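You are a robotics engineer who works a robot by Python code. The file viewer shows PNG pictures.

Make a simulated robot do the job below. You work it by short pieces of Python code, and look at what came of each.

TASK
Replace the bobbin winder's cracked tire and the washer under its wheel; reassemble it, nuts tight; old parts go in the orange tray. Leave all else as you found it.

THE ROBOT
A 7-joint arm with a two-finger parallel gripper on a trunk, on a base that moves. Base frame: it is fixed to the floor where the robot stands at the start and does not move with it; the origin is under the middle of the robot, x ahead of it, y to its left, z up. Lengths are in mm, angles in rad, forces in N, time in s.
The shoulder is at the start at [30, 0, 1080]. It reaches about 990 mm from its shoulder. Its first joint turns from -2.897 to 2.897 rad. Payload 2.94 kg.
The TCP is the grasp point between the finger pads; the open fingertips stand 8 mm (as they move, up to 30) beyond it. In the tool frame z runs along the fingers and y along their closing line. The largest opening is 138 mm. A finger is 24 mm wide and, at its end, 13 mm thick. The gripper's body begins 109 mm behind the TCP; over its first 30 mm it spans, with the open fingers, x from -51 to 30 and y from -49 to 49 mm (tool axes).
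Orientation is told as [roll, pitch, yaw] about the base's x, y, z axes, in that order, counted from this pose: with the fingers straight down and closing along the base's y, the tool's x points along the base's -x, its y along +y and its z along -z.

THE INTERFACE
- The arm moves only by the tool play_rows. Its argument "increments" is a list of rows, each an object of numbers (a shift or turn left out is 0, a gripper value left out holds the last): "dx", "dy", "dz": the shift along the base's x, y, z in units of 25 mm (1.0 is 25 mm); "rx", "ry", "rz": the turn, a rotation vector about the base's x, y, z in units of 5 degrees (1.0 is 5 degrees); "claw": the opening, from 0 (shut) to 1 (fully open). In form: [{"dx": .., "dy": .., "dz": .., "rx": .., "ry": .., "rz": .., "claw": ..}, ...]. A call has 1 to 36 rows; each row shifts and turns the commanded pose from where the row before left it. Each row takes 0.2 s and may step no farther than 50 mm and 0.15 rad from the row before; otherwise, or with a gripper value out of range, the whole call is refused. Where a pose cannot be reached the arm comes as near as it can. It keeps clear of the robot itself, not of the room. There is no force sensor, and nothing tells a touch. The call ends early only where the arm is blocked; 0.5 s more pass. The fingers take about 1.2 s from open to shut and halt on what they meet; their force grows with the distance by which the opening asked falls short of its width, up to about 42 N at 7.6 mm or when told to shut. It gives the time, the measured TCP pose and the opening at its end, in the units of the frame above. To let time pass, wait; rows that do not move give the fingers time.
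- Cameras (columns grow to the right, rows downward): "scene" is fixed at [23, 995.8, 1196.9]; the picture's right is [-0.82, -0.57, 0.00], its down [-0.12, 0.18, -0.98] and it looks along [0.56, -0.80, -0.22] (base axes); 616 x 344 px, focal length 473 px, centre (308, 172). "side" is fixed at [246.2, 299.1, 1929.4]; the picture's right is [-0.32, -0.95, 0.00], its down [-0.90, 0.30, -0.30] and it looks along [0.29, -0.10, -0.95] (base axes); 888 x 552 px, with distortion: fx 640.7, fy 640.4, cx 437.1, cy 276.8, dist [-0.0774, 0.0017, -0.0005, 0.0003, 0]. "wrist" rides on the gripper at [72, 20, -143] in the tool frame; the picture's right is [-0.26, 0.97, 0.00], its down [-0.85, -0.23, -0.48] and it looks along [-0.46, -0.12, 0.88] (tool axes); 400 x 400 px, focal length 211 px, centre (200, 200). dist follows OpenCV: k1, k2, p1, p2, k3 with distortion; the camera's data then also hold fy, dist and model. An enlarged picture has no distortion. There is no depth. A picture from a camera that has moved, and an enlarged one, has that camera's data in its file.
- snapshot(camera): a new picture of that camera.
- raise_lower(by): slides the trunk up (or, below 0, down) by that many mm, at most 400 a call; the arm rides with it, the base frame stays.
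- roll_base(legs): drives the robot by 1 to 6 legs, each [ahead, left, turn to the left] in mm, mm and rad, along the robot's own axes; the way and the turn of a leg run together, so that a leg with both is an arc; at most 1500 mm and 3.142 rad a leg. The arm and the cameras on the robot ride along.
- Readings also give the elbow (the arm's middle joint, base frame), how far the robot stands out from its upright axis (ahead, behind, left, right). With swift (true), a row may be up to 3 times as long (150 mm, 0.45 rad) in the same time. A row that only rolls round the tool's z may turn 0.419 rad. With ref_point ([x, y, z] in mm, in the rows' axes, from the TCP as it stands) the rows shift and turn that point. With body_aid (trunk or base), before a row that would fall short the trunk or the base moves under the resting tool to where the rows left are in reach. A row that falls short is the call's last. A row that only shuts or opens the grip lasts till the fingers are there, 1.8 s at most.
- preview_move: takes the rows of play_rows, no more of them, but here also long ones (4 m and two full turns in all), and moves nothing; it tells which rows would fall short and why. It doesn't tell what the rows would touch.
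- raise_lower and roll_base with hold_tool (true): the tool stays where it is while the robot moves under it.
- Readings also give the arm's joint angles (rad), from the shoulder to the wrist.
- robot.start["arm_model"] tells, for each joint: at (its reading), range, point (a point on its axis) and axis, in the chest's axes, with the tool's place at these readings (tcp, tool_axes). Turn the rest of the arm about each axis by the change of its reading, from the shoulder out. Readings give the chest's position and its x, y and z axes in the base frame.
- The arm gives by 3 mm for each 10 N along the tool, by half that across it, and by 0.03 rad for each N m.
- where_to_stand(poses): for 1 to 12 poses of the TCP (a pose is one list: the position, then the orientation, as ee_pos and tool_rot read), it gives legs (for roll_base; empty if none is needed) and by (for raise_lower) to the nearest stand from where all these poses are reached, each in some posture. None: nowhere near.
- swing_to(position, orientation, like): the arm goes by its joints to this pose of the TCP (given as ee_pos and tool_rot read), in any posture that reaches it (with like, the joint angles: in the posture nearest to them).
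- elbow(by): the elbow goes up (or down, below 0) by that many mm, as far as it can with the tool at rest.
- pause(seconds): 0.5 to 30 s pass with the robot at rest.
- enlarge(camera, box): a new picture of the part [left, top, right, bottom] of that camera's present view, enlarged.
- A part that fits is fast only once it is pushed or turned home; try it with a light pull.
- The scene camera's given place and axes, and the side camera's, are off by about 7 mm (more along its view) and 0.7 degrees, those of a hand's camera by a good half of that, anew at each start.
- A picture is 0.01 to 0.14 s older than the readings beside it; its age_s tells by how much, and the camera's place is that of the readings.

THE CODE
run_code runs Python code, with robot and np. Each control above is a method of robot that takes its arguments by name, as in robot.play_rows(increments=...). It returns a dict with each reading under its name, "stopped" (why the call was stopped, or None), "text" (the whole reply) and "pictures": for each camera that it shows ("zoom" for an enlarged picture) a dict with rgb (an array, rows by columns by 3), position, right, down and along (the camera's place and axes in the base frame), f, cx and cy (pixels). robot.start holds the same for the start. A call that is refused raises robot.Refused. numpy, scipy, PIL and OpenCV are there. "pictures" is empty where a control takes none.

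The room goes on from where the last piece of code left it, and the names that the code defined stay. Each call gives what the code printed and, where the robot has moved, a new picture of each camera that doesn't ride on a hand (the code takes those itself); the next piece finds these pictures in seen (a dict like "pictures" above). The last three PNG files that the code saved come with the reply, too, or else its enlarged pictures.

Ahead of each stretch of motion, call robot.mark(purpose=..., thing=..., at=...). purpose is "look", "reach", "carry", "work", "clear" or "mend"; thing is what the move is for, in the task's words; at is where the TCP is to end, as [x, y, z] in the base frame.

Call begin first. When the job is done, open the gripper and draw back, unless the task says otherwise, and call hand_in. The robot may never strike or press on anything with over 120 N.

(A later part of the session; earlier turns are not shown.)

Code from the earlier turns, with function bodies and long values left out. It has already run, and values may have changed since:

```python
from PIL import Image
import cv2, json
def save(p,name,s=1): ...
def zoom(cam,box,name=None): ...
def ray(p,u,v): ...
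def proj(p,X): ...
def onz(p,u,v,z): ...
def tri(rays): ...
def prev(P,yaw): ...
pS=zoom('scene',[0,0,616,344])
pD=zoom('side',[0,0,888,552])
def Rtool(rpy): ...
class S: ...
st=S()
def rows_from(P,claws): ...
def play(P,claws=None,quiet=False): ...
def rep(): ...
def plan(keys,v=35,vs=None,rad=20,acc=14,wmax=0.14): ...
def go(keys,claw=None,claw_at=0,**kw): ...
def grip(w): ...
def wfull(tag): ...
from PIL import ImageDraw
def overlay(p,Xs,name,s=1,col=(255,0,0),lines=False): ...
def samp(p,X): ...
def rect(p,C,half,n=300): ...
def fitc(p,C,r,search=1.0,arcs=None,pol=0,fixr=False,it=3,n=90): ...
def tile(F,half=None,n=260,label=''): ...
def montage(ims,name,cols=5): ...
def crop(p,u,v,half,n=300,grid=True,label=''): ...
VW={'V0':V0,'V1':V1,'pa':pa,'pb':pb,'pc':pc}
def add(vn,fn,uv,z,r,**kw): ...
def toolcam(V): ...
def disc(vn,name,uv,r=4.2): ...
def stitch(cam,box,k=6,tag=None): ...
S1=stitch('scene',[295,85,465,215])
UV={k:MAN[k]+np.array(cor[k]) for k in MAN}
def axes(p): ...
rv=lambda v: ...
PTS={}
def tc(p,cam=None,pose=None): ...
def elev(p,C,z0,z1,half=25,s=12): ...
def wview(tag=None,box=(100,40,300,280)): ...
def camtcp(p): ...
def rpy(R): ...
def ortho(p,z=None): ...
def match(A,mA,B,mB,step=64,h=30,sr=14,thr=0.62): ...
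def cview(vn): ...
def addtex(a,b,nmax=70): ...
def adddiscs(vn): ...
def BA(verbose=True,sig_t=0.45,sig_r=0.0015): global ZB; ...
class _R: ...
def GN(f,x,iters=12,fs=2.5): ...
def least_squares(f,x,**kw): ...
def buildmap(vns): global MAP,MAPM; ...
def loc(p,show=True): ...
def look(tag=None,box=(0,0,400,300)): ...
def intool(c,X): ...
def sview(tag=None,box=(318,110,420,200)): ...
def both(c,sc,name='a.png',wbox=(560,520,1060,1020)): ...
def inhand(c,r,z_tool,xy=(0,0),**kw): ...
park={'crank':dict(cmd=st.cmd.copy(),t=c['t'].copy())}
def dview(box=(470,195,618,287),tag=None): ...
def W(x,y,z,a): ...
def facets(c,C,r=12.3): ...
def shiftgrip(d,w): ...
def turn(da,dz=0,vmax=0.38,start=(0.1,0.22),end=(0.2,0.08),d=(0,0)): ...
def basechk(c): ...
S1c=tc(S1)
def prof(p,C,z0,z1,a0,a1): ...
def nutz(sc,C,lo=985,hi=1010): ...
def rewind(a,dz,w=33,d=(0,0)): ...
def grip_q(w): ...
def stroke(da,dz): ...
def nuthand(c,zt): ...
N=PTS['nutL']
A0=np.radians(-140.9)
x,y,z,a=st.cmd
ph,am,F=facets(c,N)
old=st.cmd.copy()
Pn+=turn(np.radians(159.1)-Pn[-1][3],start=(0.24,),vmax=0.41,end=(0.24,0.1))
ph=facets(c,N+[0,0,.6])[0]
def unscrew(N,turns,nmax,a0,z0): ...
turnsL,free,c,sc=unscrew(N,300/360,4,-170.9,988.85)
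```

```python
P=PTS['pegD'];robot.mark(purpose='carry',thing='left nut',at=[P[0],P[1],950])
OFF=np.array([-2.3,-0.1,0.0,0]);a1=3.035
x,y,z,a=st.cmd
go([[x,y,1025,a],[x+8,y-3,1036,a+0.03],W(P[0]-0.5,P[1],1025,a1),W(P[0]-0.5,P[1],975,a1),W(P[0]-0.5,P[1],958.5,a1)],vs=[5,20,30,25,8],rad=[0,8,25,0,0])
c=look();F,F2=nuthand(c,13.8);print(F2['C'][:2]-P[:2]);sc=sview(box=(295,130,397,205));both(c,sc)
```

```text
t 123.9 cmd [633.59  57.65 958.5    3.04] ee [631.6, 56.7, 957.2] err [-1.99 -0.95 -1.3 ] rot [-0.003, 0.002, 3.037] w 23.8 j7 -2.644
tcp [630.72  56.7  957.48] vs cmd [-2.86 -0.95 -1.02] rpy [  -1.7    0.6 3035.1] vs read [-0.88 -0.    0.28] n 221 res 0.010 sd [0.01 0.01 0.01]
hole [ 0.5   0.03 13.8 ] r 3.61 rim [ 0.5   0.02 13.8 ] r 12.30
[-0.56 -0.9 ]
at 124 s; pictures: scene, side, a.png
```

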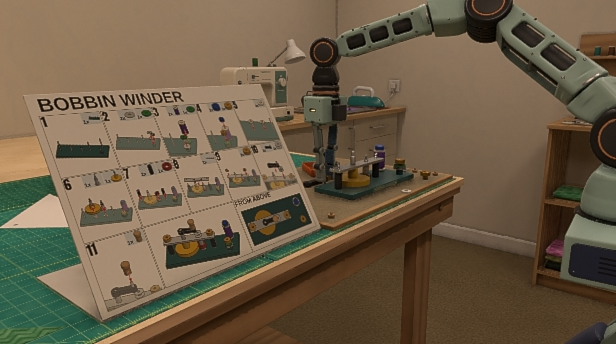

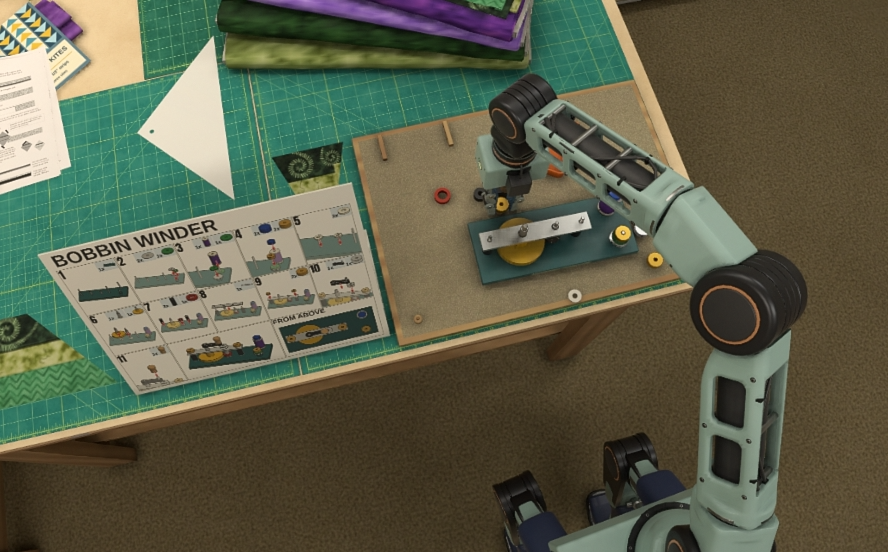

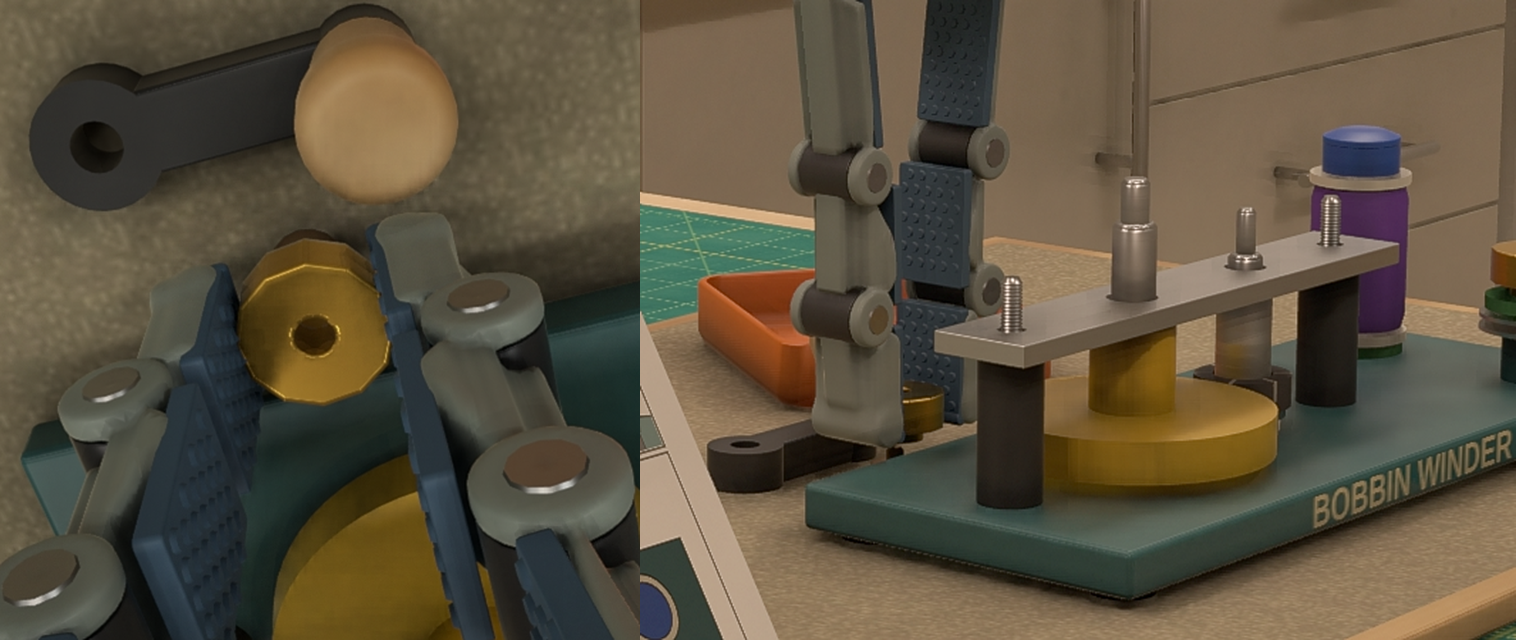

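```python
x,y,z,a=st.cmd;x+=0.3;y+=0.35
play([[x,y,z-0.8,a],[x,y,z-3,a],[x,y,z-6,a],[x,y,950.0,a]])
c=look();F,F2=nuthand(c,13.8);print(F2['C'][:2]-P[:2])
if c['t'][2]<950.9:
    park['nutL']=dict(cmd=st.cmd.copy(),t=c['t'].copy())
    robot.mark(purpose='clear',thing='left nut',at=[P[0],P[1],1000])
    grip(35);c=look();ph,am,F=facets(c,[P[0],P[1],936.4]);print(ph,F['C'],F['r']);park['nutL'].update(C=F['C'],ph=ph)
sc=sview(box=(295,130,397,205));both(c,sc)
d=dview();save(d,'b.png',1.3)
```

```text
t 125.0 cmd [633.89  58.   950.     3.04] ee [631.4, 57.0, 950.2] err [-2.49 -1.    0.2 ] rot [-0.003, 0.004, 3.037] w 23.8 j7 -2.641
tcp [631.13  57.91 950.24] vs cmd [-2.75 -0.09  0.24] rpy [  -1.9    1.5 3035. ] vs read [-0.27  0.91  0.04] n 216 res 0.010 sd [0.01 0.01 0.01]
hole [ 0.5   0.01 13.8 ] r 3.60 rim [ 0.48  0.03 13.8 ] r 12.31
[-0.16  0.3 ]
t 125.9 cmd [633.89  58.   950.     3.04] ee [631.4, 56.8, 950.1] err [-2.49 -1.2   0.1 ] rot [-0.003, 0.004, 3.037] w 35.1 j7 -2.641
tcp [631.12  57.78 950.21] vs cmd [-2.77 -0.22  0.21] rpy [  -2.5    1.7 3035.1] vs read [-0.28  0.98  0.11] n 206 res 0.010 sd [0.01 0.01 0.01]
1.3026578787044458 [631.58  57.81 936.4 ] 12.387332812717018
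at 126 s; pictures: scene, side, a.png, b.png
```

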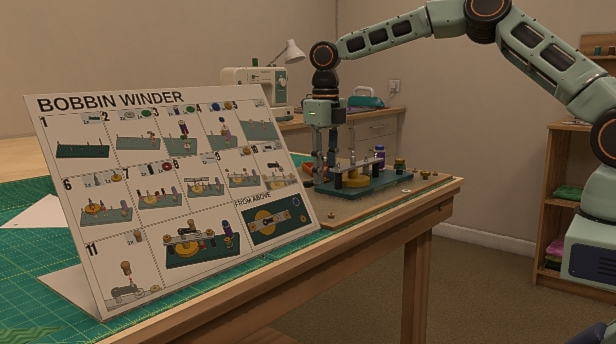

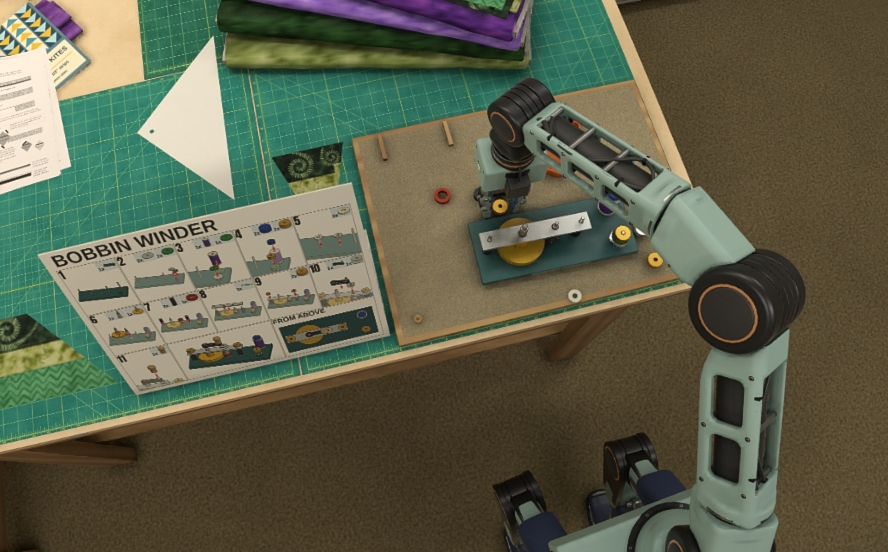

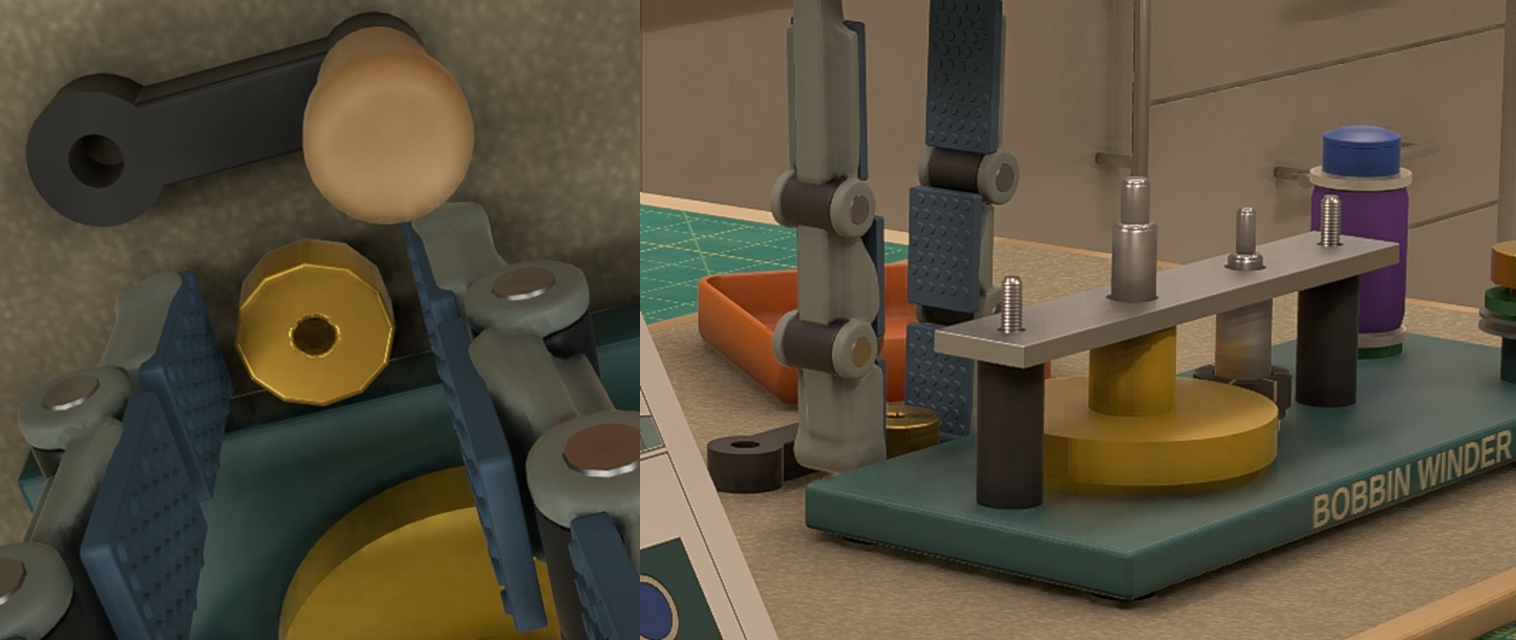

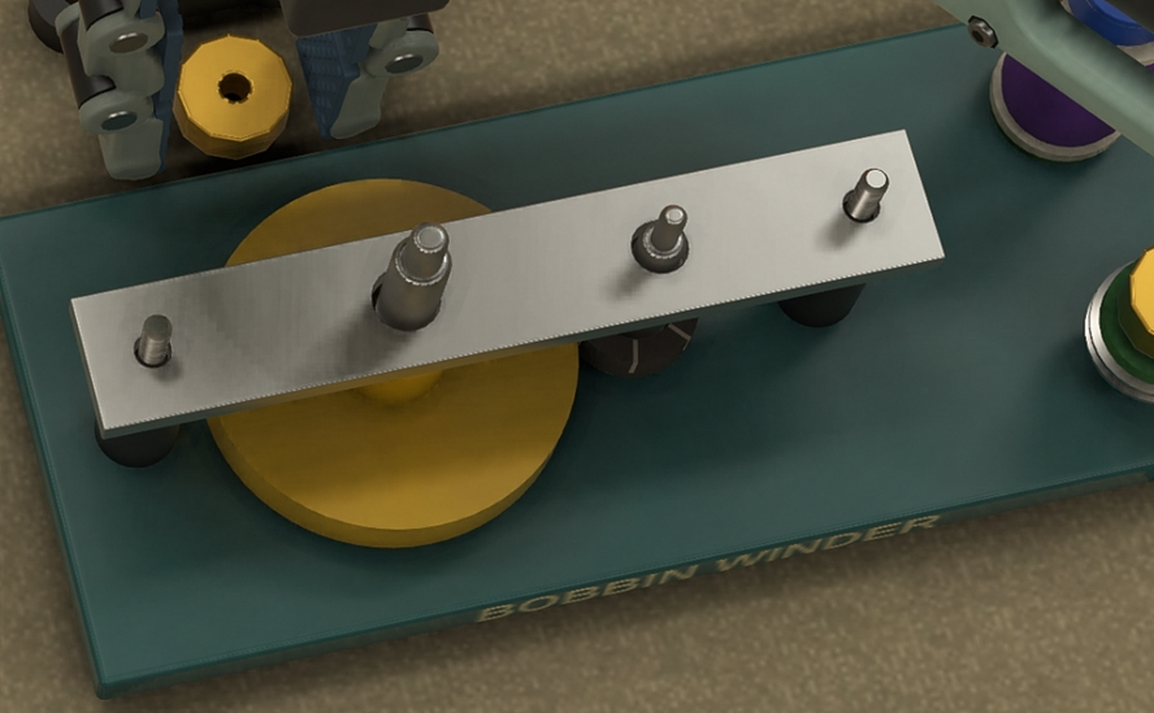

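```python
BC=np.mean([PTS[k] for k in('barFL','barBL','barFR','barBR')],0);AW=np.arctan2(*(PTS['nutL']-PTS['nutR'])[[1,0]]);print(BC,AW)
holes={}
for n,C,r in(('L',PTS['nutL'],3.9),('shaft',PTS['shaft'],7.3),('spin',PTS['spin'],6),('R',PTS['nutR'],3.9)):
    F=fitc(d,[C[0],C[1],978.2],r,search=1.0,arcs=[(70,250)],pol=1);holes[n]=F;print(n,F['C'][:2]-C[:2],F['r'])
robot.mark(purpose='reach',thing='bridge',at=[BC[0],BC[1],998])
OFF=np.array([-2.3,-0.2,0.0,0])
x,y,z,a=st.cmd
go([[x,y,990,a],[x-3,y,1050,a-0.35],W(BC[0],BC[1],1056,AW+0.03),W(BC[0],BC[1],1025,AW),W(BC[0],BC[1],998,AW)],vs=[25,30,30,20,10],rad=[0,15,12,0,0],claw=42,claw_at=0.35)
c=look('V14');print(intool(c,BC),BC[:2]-c['t'][:2],rpy(c['R'])[2]-AW);sc=sview();both(c,sc,wbox=(400,300,1200,1100))
```

```text
[556.89  28.96 978.19] 1.4655865604653375
L [ 0.52 -0.  ] 3.8927928801830802
shaft [0.66 0.51] 7.180889304591121
spin [0.62 0.08] 6.013975941730075
R [ 0.53 -0.04] 3.9104512453801807
t 130.1 cmd [559.19  29.16 998.     1.47] ee [558.4, 29.0, 998.2] err [-0.79 -0.16  0.2 ] rot [0.002, -0.001, 1.465] w 41.9 j7 -1.251
tcp [556.95  29.5  997.49] vs cmd [-2.24  0.34 -0.51] rpy [   1.4   -0.4 1466. ] vs read [-1.45  0.5  -0.71] n 241 res 0.009 sd [0.01 0.01 0.01]
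[ 0.55 -0.02 19.3 ] [-0.06 -0.54] 0.0003858536192127282
at 130 s; pictures: scene, side, a.png
```

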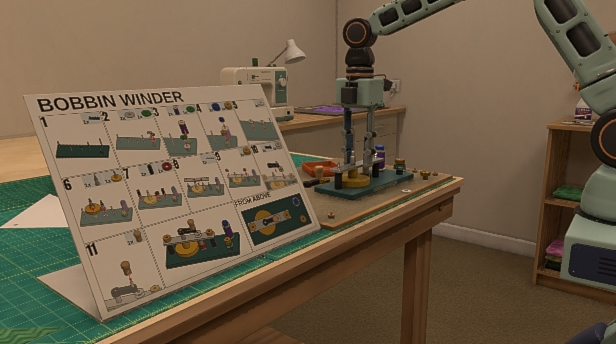

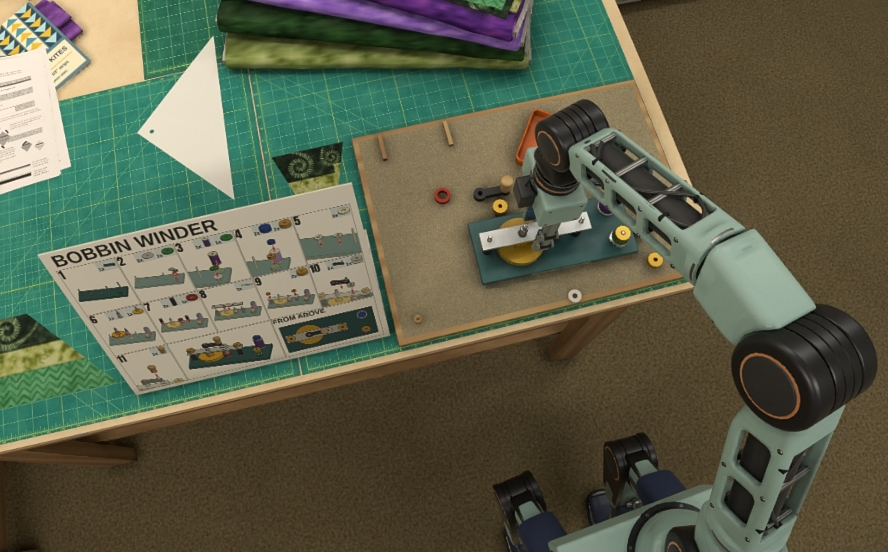

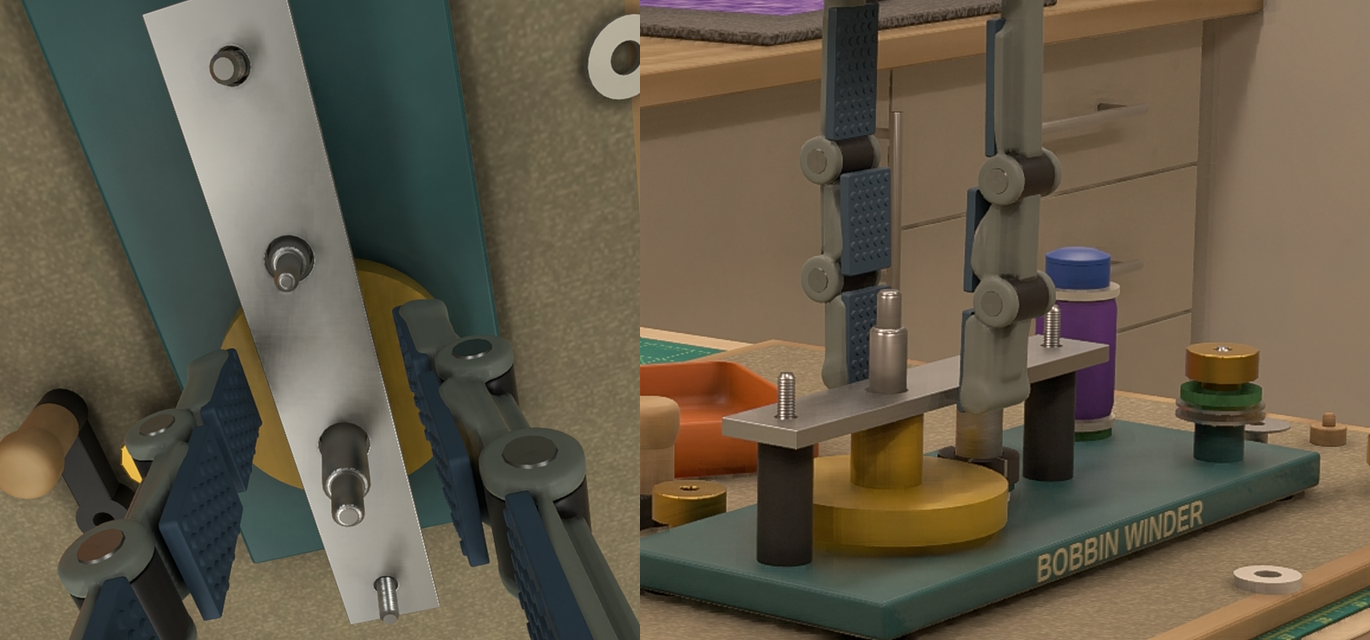

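```python
def discs(c):
    VW['_t']=c;o=adddiscs('_t')
    for k in [k for k in UV if k[0]=='_t']:UV.pop(k)
    print({k:F['C'][:2].round(2).tolist() for k,F in o.items()})
discs(c)
grip(0)
c=look('V15');bridge_grip=c;discs(c)
def holefit(c,C,r,**kw):
    F=fitc(c,C,r,search=0.9,pol=1,**kw);return F
bh={}
for n,C,r,arc in(('R',PTS['nutR'],3.9,None),('spin',PTS['spin'],6,[(150,380)]),('shaft',PTS['shaft'],7.2,[(170,360)]),('L',PTS['nutL'],3.9,[(170,360)])):
    F=holefit(c,[C[0],C[1],978.2],r,arcs=arc);bh[n]=intool(c,F['C']);print(n,F['C'][:2]-C[:2],F['r'],bh[n])
robot.mark(purpose='carry',thing='bridge',at=[622,195,941])
go([st.cmd+[0,0,17,0]],v=4)
c=look('V16');sc=sview();both(c,sc,wbox=(400,300,1200,1100))
```

```text
{'d+': [34.95, -12.03], 'd-': [-34.9, -12.07], 'm+': [35.91, -52.02], 'm-': [-35.91, -52.06]}
t 131.1 cmd [559.19  29.16 998.     1.47] ee [558.6, 28.9, 998.1] err [-0.59 -0.26  0.1 ] rot [0.002, -0.001, 1.465] w 30.1 j7 -1.251
tcp [557.18  29.36 997.44] vs cmd [-2.01  0.21 -0.56] rpy [   1.1   -0.6 1465.9] vs read [-1.42  0.46 -0.66] n 245 res 0.008 sd [0.01 0.01 0.01]
{'d+': [28.36, -12.27], 'd-': [-28.35, -12.29], 'm+': [29.31, -52.26], 'm-': [-29.32, -52.3]}
R [ 0.24 -0.04] 3.920906312616905 [76.4  -0.03 19.19]
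spin [0.28 0.15] 6.021457421815153 [32.89  0.   19.21]
shaft [0.28 0.56] 7.133341094613772 [-21.47   0.05  19.25]
L [0.13 0.01] 3.8190751263544103 [-75.37   0.04  19.28]
t 132.4 cmd [ 559.19   29.16 1015.      1.47] ee [557.7, 29.1, 1015.4] err [-1.49 -0.06  0.4 ] rot [0.002, -0.001, 1.465] w 30.1 j7 -1.257
tcp [ 556.89   29.47 1014.5 ] vs cmd [-2.31  0.31 -0.5 ] rpy [   0.8   -0.9 1466. ] vs read [-0.81  0.37 -0.9 ] n 279 res 0.009 sd [0.01 0.01 0.01]
at 132 s; pictures: scene, side, a.png
```

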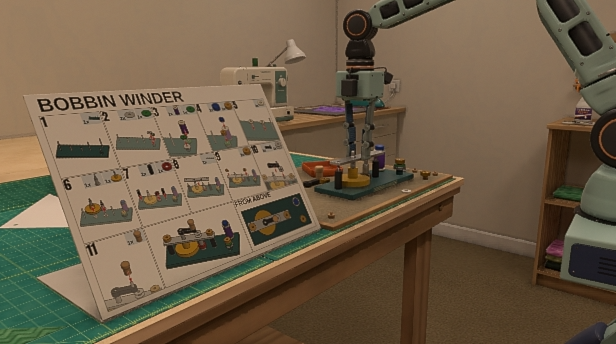

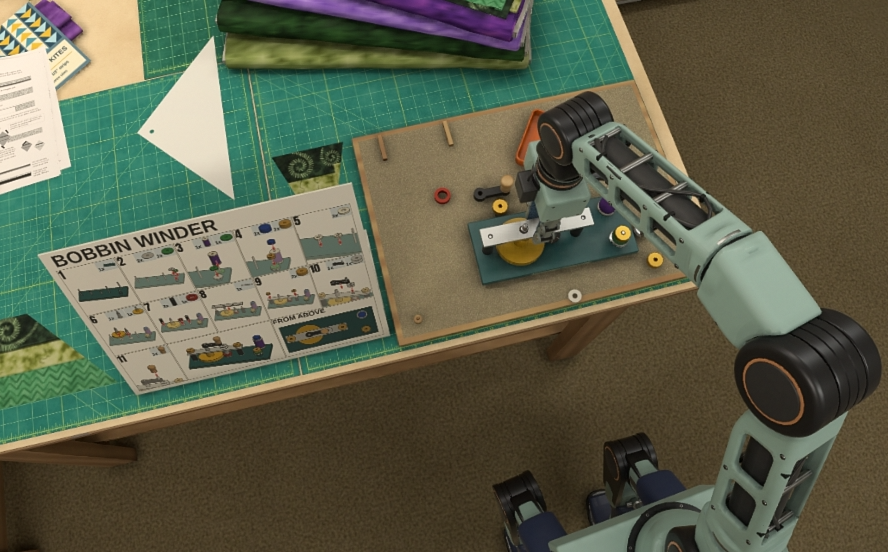

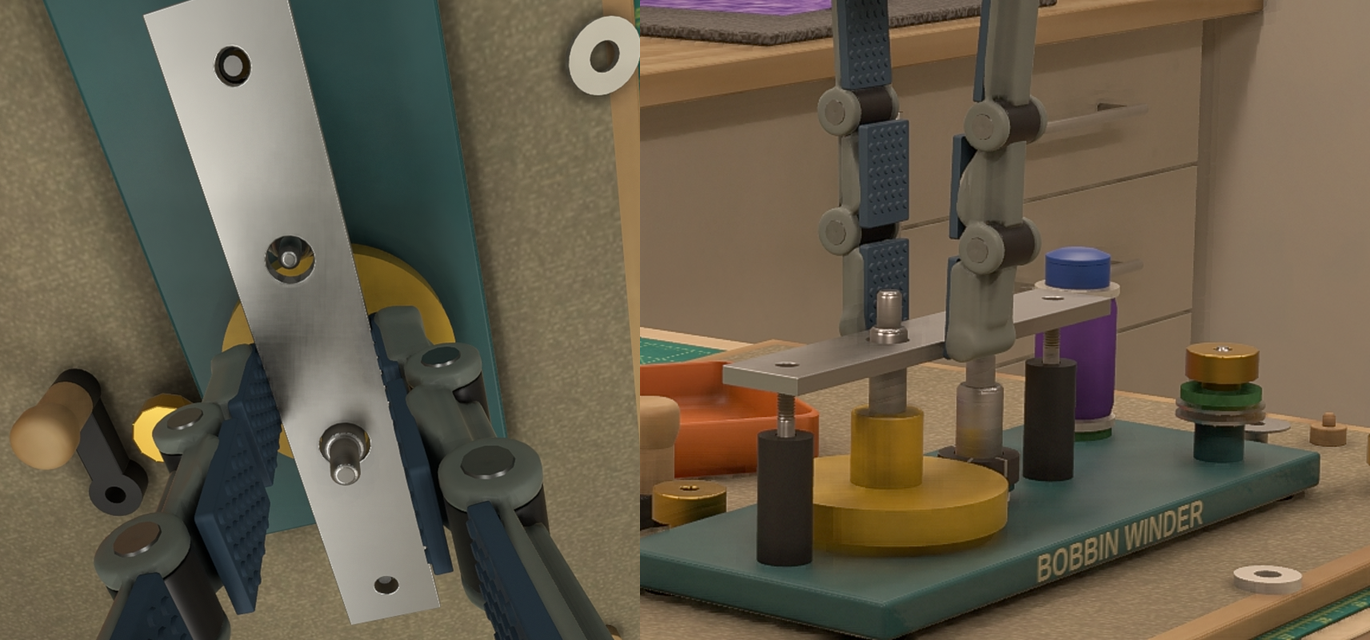

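```python
x,y,z,a=st.cmd;a1=AW-np.pi/2
go([[x,y,1040,a],[x+3,y+8,1054,a-0.06],W(620,190,1035,a1+0.04),W(622,195,985,a1),W(622,195,952,a1),W(622,195,941.3,a1)],vs=[8,20,35,30,22,5],rad=[0,8,25,0,0,0])
c=look('V17')
def bridgehand(c,zt=19.25):
    o={}
    for n,r in(('R',3.9),('spin',6),('shaft',7.15),('L',3.9)):
        X=c['t']+c['R']@np.array([bh[n][0],bh[n][1],zt]);F=fitc(c,X,r,search=1.0,pol=1);o[n]=F;print(n,F['C'],'r %.2f e %.2f'%(F['r'],F['res']),intool(c,F['C']))
    return o
o=bridgehand(c);sc=sview(box=(270,150,372,230));both(c,sc,wbox=(400,300,1200,1100))
```

```text
t 137.1 cmd [624.3  195.2  941.3   -0.11] ee [623.0, 194.5, 941.3] err [-1.3 -0.7  0. ] rot [0.004, 0.002, -0.104] w 30.1 j7 0.483
tcp [622.24 194.82 941.27] vs cmd [-2.06 -0.38 -0.03] rpy [   2.3    1.8 -105.4] vs read [-0.76  0.32 -0.03] n 122 res 0.010 sd [0.01 0.01 0.01]
R [546.21 202.92 922.16] r 3.81 e 0.04 [76.43  0.02 19.25]
spin [589.41 198.36 922.08] r 5.90 e 0.03 [32.99  0.03 19.25]
shaft [643.54 192.66 921.98] r 7.13 e 0.01 [-21.45   0.05  19.25]
L [697.17 186.98 921.89] r 3.74 e 0.06 [-75.38   0.05  19.25]
at 137 s; pictures: scene, side, a.png
```

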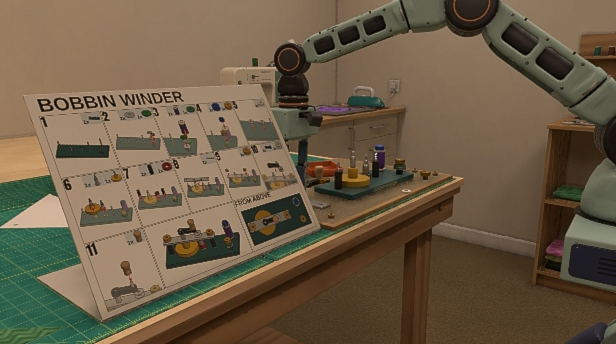

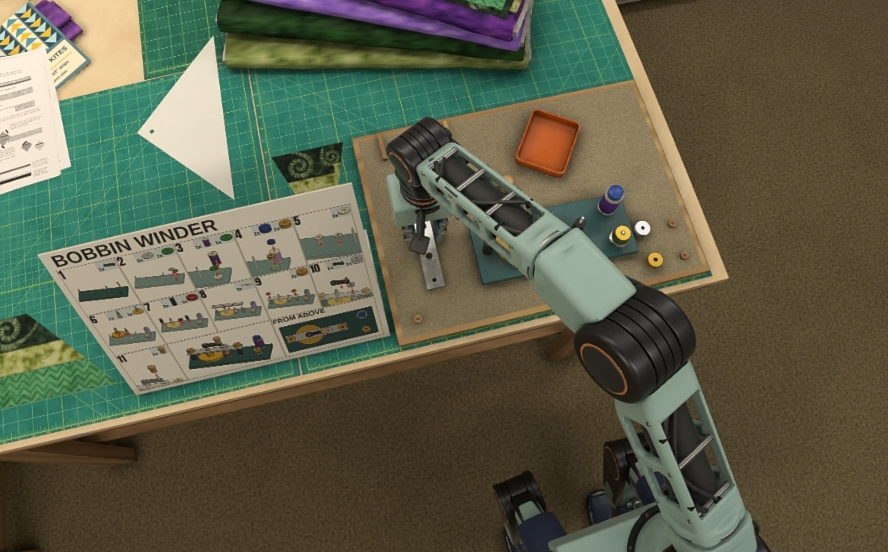

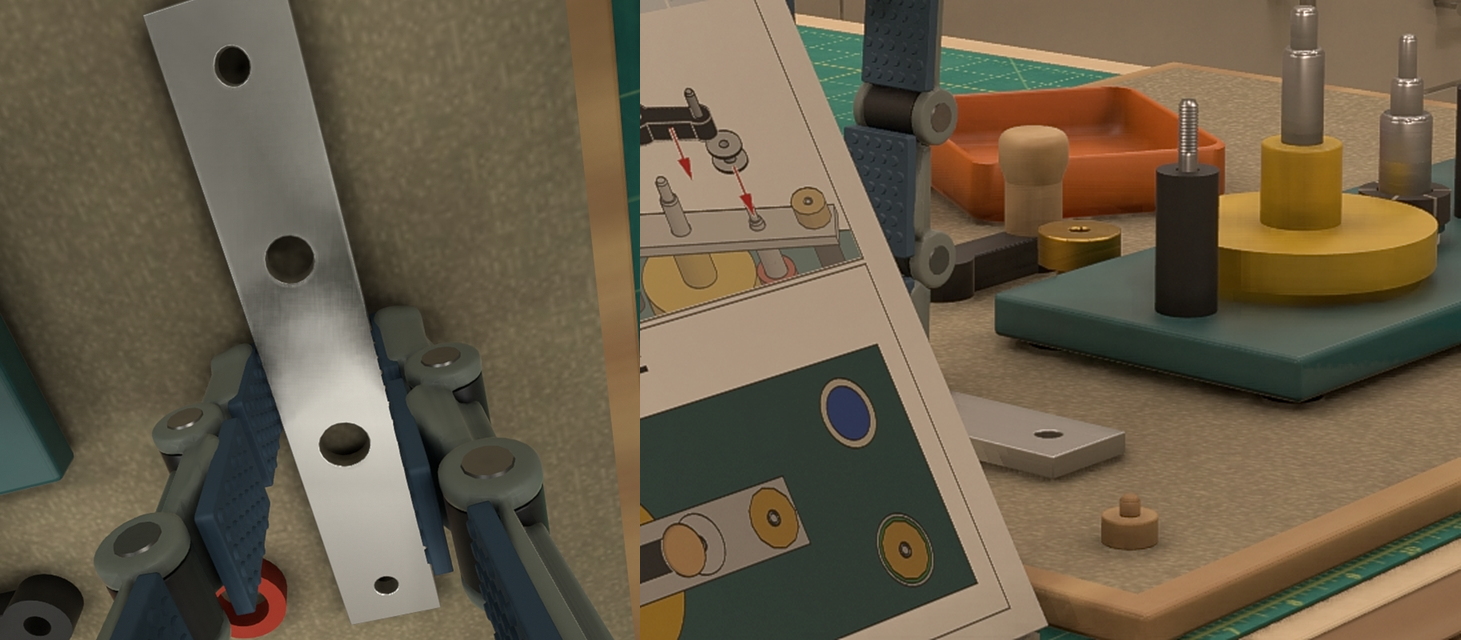

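```python
park['bridge']=dict(cmd=st.cmd.copy(),t=c['t'].copy())
robot.mark(purpose='clear',thing='bridge',at=[622,195,1000])
grip(40);c=look();o=bridgehand(c);park['bridge']['holes']={k:F['C'] for k,F in o.items()}
def sview(tag=None,box=(318,110,420,200)):
    """scene view, re-registered on the first one by the winder's base and the table"""
    p=tc(stitch('scene',box));ref=tc(S1);ds=[]
    for X in ([500,0,924],[490,-135,925],[513,128,925],[455,-60,912],[511,-107,960],[573,-112,1000],[470,100,912],[620,117,925],[455,-212,922],[515,-217,922]):
        a=proj(ref,X);b=proj(p,X);h=24
        if min(b)<h+8 or b[0]>p['rgb'].shape[1]-h-8 or b[1]>p['rgb'].shape[0]-h-8 or a[0]>ref['rgb'].shape[1]-h or a[1]>ref['rgb'].shape[0]-h:continue
        A=cv2.getRectSubPix(ref['rgb'].astype(np.float32).sum(2),(2*h+1,2*h+1),tuple(map(float,a-.5)));B=cv2.getRectSubPix(p['rgb'].astype(np.float32).sum(2),(2*h+13,2*h+13),tuple(map(float,b-.5)))
        m=cv2.matchTemplate(B,A,cv2.TM_CCOEFF_NORMED);_,mx,_,(v,u)=cv2.minMaxLoc(m)
        if mx>0.93 and 0<u<12 and 0<v<12: ds.append([v-6+0.5*(m[u,v-1]-m[u,v+1])/(m[u,v-1]-2*mx+m[u,v+1]),u-6+0.5*(m[u-1,v]-m[u+1,v])/(m[u-1,v]-2*mx+m[u+1,v])])
    if ds: dd=np.median(ds,0);p['cx']+=dd[0];p['cy']+=dd[1];p['shift']=(dd,len(ds))
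    return p
sc=sview();print(sc.get('shift'))
montage([elev(sc,PTS['spin'],925,1000,25,11),elev(sc,PTS['shaft'],925,1000,45,11)],'a.png')
V1c=cview('V1');Ft=fitc(V1c,[687,141.8,925.8],14,search=1.5);Fi=fitc(V1c,[687,141.8,925.8],8.3,search=1.2,pol=1);print(Ft['C'],Ft['r'],Fi['C'],Fi['r'])
V2c=cview('V2');Fj=fitc(V2c,[687,141.8,925.8],8.3,search=1.2,pol=1);D2c=cview('D2');Fk=fitc(D2c,[687,141.8,925.8],8.3,search=1.2,pol=1)
print(tri([ray(F['p'],*F['uv']) for F in(Fi,Fj,Fk)]),Fj['r'],Fk['r'])
```

```text
t 137.6 cmd [624.3  195.2  941.3   -0.11] ee [623.1, 194.6, 941.3] err [-1.2 -0.6  0. ] rot [0.004, 0.0, -0.104] w 39.9 j7 0.483
tcp [622.35 194.94 941.27] vs cmd [-1.95 -0.26 -0.03] rpy [   2.2    0.9 -105.3] vs read [-0.75  0.34 -0.03] n 123 res 0.011 sd [0.01 0.01 0.01]
R [546.35 203.34 922.09] r 3.79 e 0.01 [76.44  0.33 19.25]
spin [589.34 198.78 922.05] r 5.88 e 0.00 [33.21  0.31 19.25]
shaft [643.25 193.05 922.  ] r 7.11 e 0.04 [-21.     0.28  19.25]
L [696.7  187.36 921.96] r 3.74 e 0.06 [-74.75   0.24  19.25]
(array([-1.13, -0.17], dtype=float32), 6)
[686.38 142.09 925.8 ] 13.89744570370022 [686.41 142.09 925.8 ] 8.432955601699089
(array([686.8 , 142.17, 924.61]), [0.0, 0.0, 0.0]) 8.434790612923535 8.47089787483414
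at 138 s; pictures: scene, side, a.png
```

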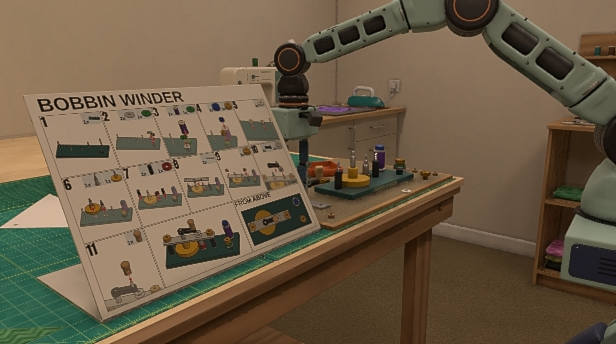

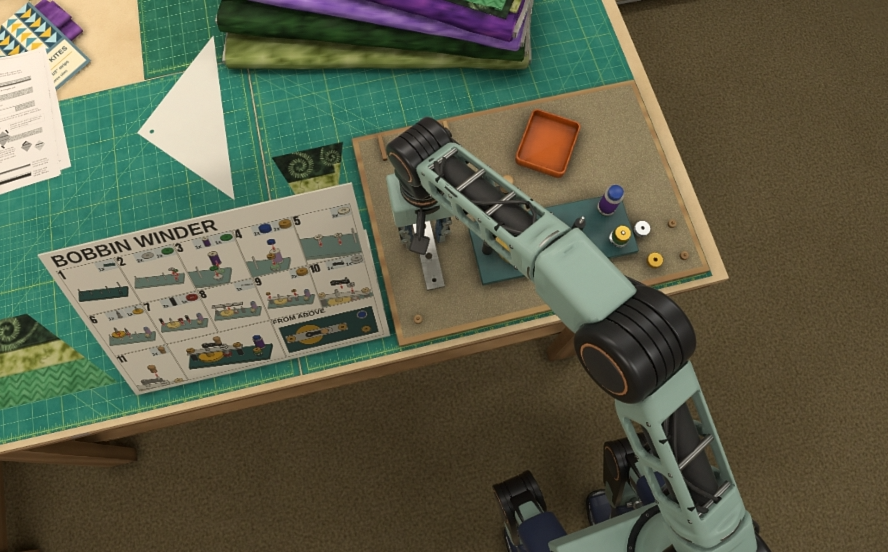

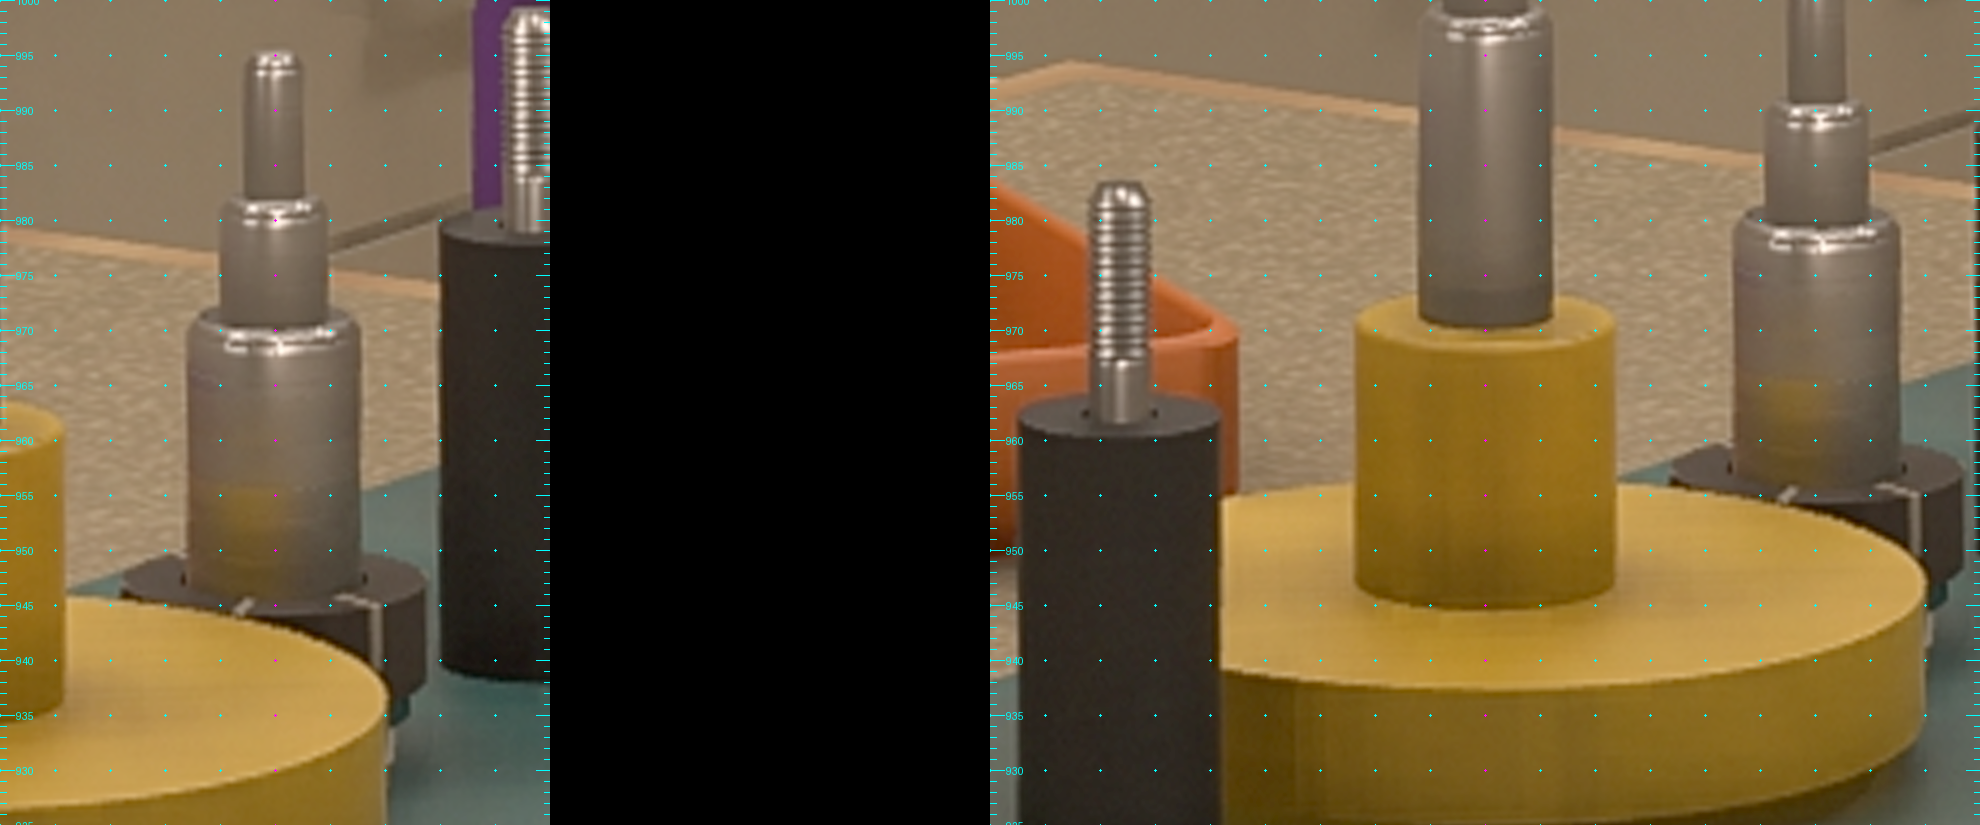

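```python
PTS['tire']=np.array([686.8,142.17,924.6]);SP=PTS['spin'].copy()
for k in park['bridge']['holes']:pass
robot.mark(purpose='reach',thing='cracked tire',at=[SP[0],SP[1],964])
OFF=np.array([-2.2,-0.1,-0.1,0])
x,y,z,a=st.cmd
go([[x,y,975,a],[x-8,y-20,1052,a+0.3],W(SP[0]+1,SP[1]+3,1056,AW-0.02),W(SP[0],SP[1],1015,AW),W(SP[0],SP[1],985,AW),W(SP[0],SP[1],963.9,AW)],vs=[25,35,35,25,20,10],rad=[10,25,15,0,0,0],claw=38,claw_at=0.3)
c=look('V18');F=fitc(c,[SP[0],SP[1],947.3],13.95,search=1.0,arcs=[(170,370)]);print(F['C'],F['r'],F['res'],intool(c,F['C']),F['C'][:2]-c['t'][:2]);sc=sview();both(c,sc)
F=fitc(c,[SP[0],SP[1],995.2],1.7,search=0.6);print('tip',F['C'],F['r'])
```

```text
t 141.8 cmd [555.64  -3.38 964.     1.47] ee [554.8, -4.6, 963.5] err [-0.84 -1.22 -0.5 ] rot [0.001, -0.002, 1.461] w 37.7 j7 -1.29
tcp [553.92  -3.57 963.16] vs cmd [-1.72 -0.19 -0.84] rpy [  -2.    -1.8 1462.4] vs read [-0.88  1.03 -0.34] n 166 res 0.010 sd [0.01 0.01 0.01]
[553.67  -3.49 947.3 ] 13.973689816523697 0.045884160175143386 [-0.03  0.28 15.86] [-0.24  0.08]
tip [553.43  -3.69 995.2 ] 1.848178132615871
at 142 s; pictures: scene, side, a.png
```

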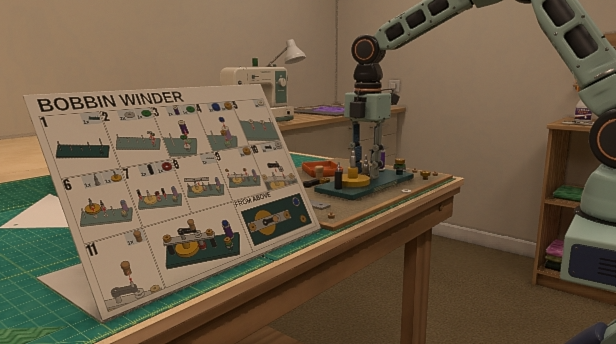

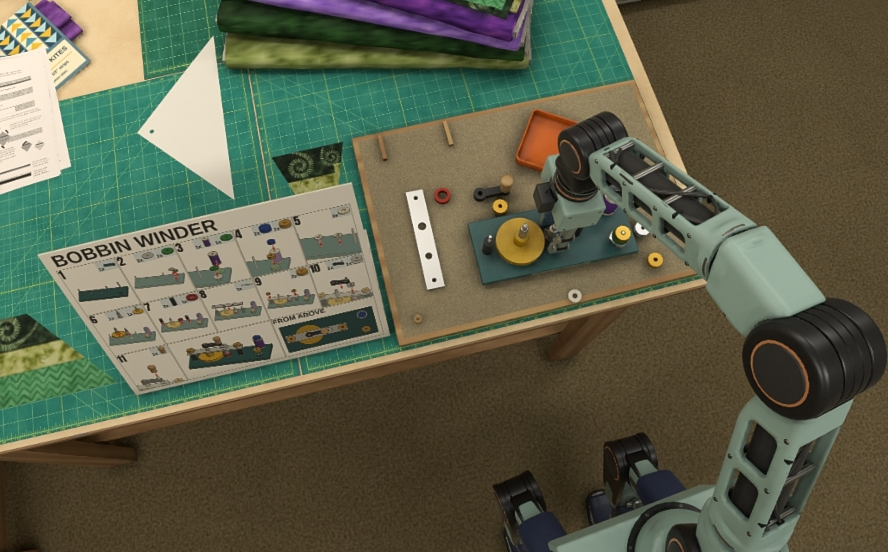

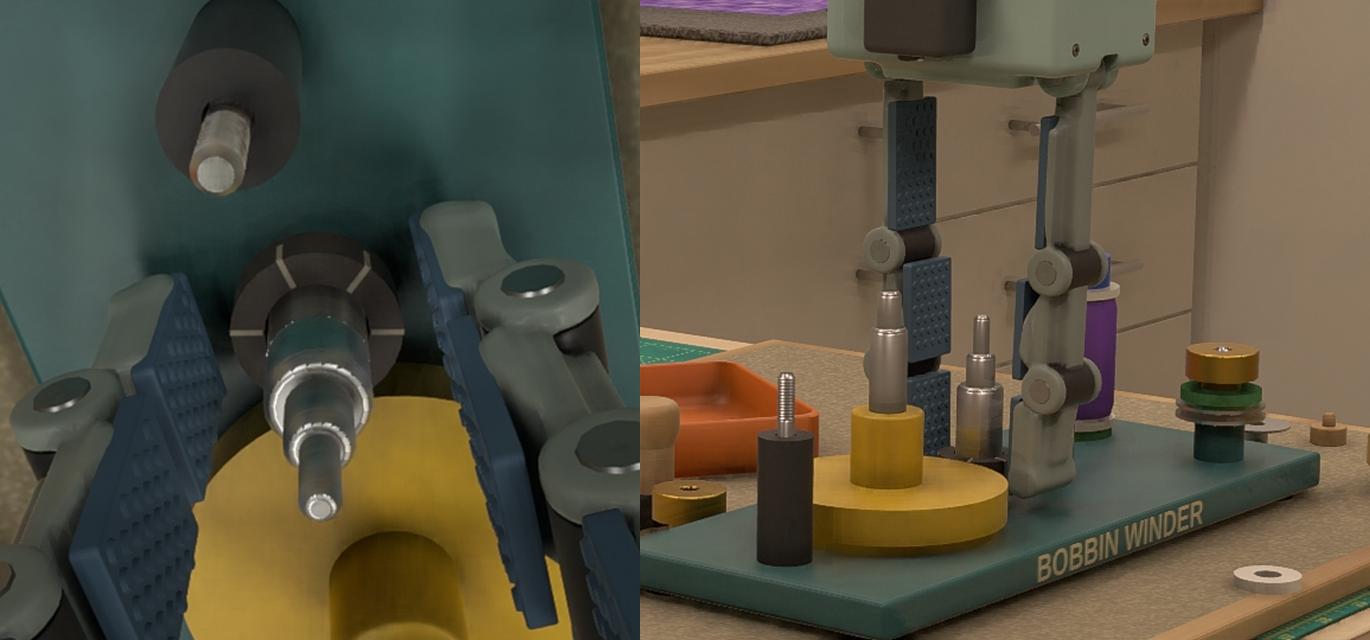

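```python
shiftgrip([-0.15,0,0.3],22.5)
c=look();tire_grip=c
robot.mark(purpose='carry',thing='cracked tire',at=[720,-70,946])
go([st.cmd+[0,0,9,0]],v=3)
c=look();sc=sview();both(c,sc);elev(sc,SP,925,1010,25,9).save('b.png')
```

```text
t 142.7 cmd [555.49  -3.38 964.3    1.47] ee [553.7, -4.2, 963.8] err [-1.79 -0.82 -0.5 ] rot [0.001, -0.002, 1.461] w 28.0 j7 -1.288
tcp [553.28  -2.82 963.41] vs cmd [-2.21  0.56 -0.89] rpy [  -2.8   -1.6 1462.2] vs read [-0.42  1.38 -0.39] n 178 res 0.009 sd [0.01 0.01 0.01]
t 143.8 cmd [555.49  -3.38 973.3    1.47] ee [554.1, -4.7, 973.5] err [-1.39 -1.32  0.2 ] rot [-0.001, -0.004, 1.461] w 28.0 j7 -1.295
tcp [554.    -3.47 973.48] vs cmd [-1.49 -0.09  0.18] rpy [  -3.3   -2.2 1462.4] vs read [-0.1   1.23 -0.02] n 201 res 0.008 sd [0.01 0.01 0.01]
at 144 s; pictures: scene, side, a.png, b.png
```

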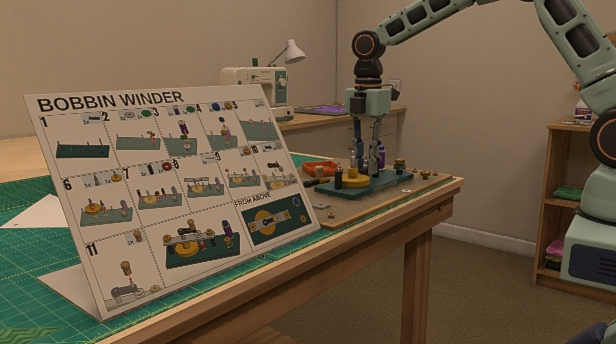

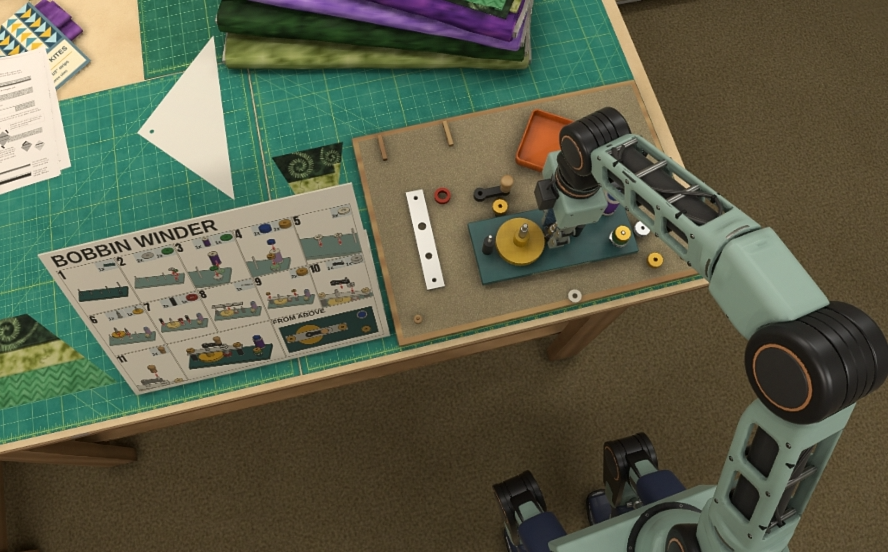

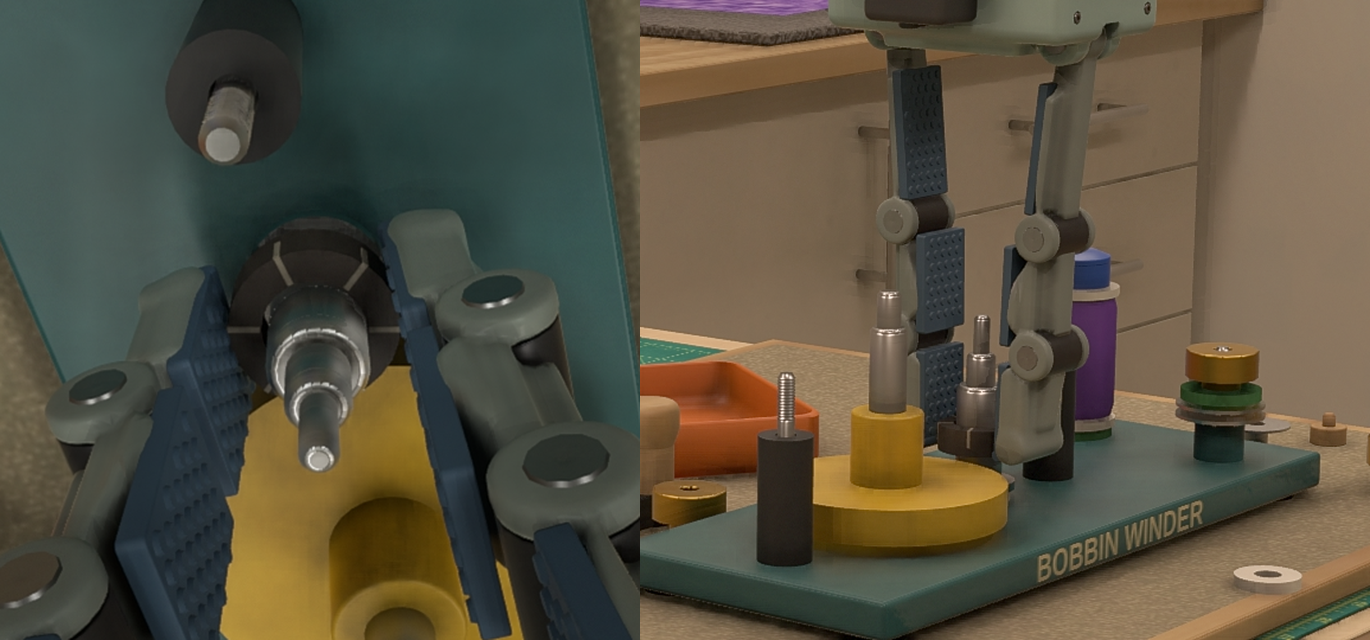

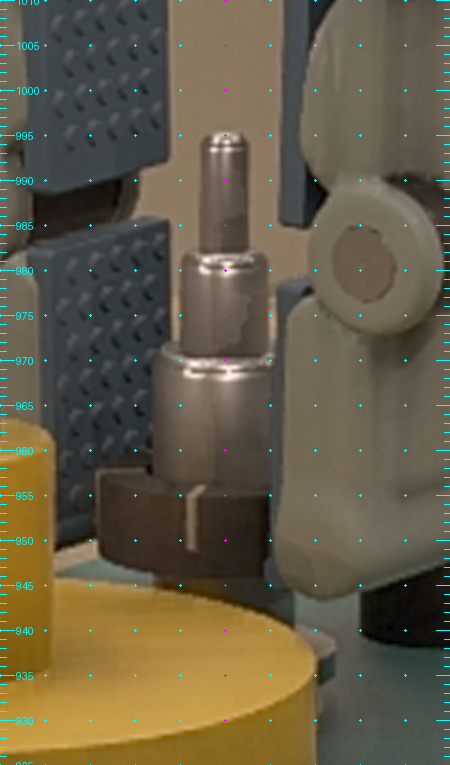

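```python
V0c=cview('V0');cen=np.array([720.5,-66.5,0])
ims=[]
for z in (939,):
    for p in (V1c,V0c,cview('D2')):
        im=Image.fromarray(rect(p,[720,-66,z],90,540));D=ImageDraw.Draw(im)
        for i in range(-8,9):
            for j in range(-8,9):D.point([(270+30*i,270+30*j),(271+30*i,270+30*j)],fill=(0,255,255))
        ims.append(im)
montage(ims,'a.png')
Fe=fitc(cview('D2'),[494,249,922.3],6.8,search=1.5);print(Fe['C'],Fe['r'],Fe['res'],onz(cview('pb'),*UV[('pb','pegE')],922.3))
print('sheet',tri([ray(tc(pS,'scene'),260,84),ray(tc(pD,'side'),534/1.5,281/1.5)]),tri([ray(tc(pS,'scene'),320,230),ray(tc(pD,'side'),588/1.5,495/1.5)]))
```

```text
[491.97 248.82 922.3 ] 6.812810088629383 0.015671825889341122 [492.05 248.78 922.3 ]
sheet (array([ 631.74,  288.75, 1170.62]), [0.1, 0.1]) (array([484.12, 300.83, 907.42]), [0.2, 0.2])
at 144 s; pictures: a.png
```

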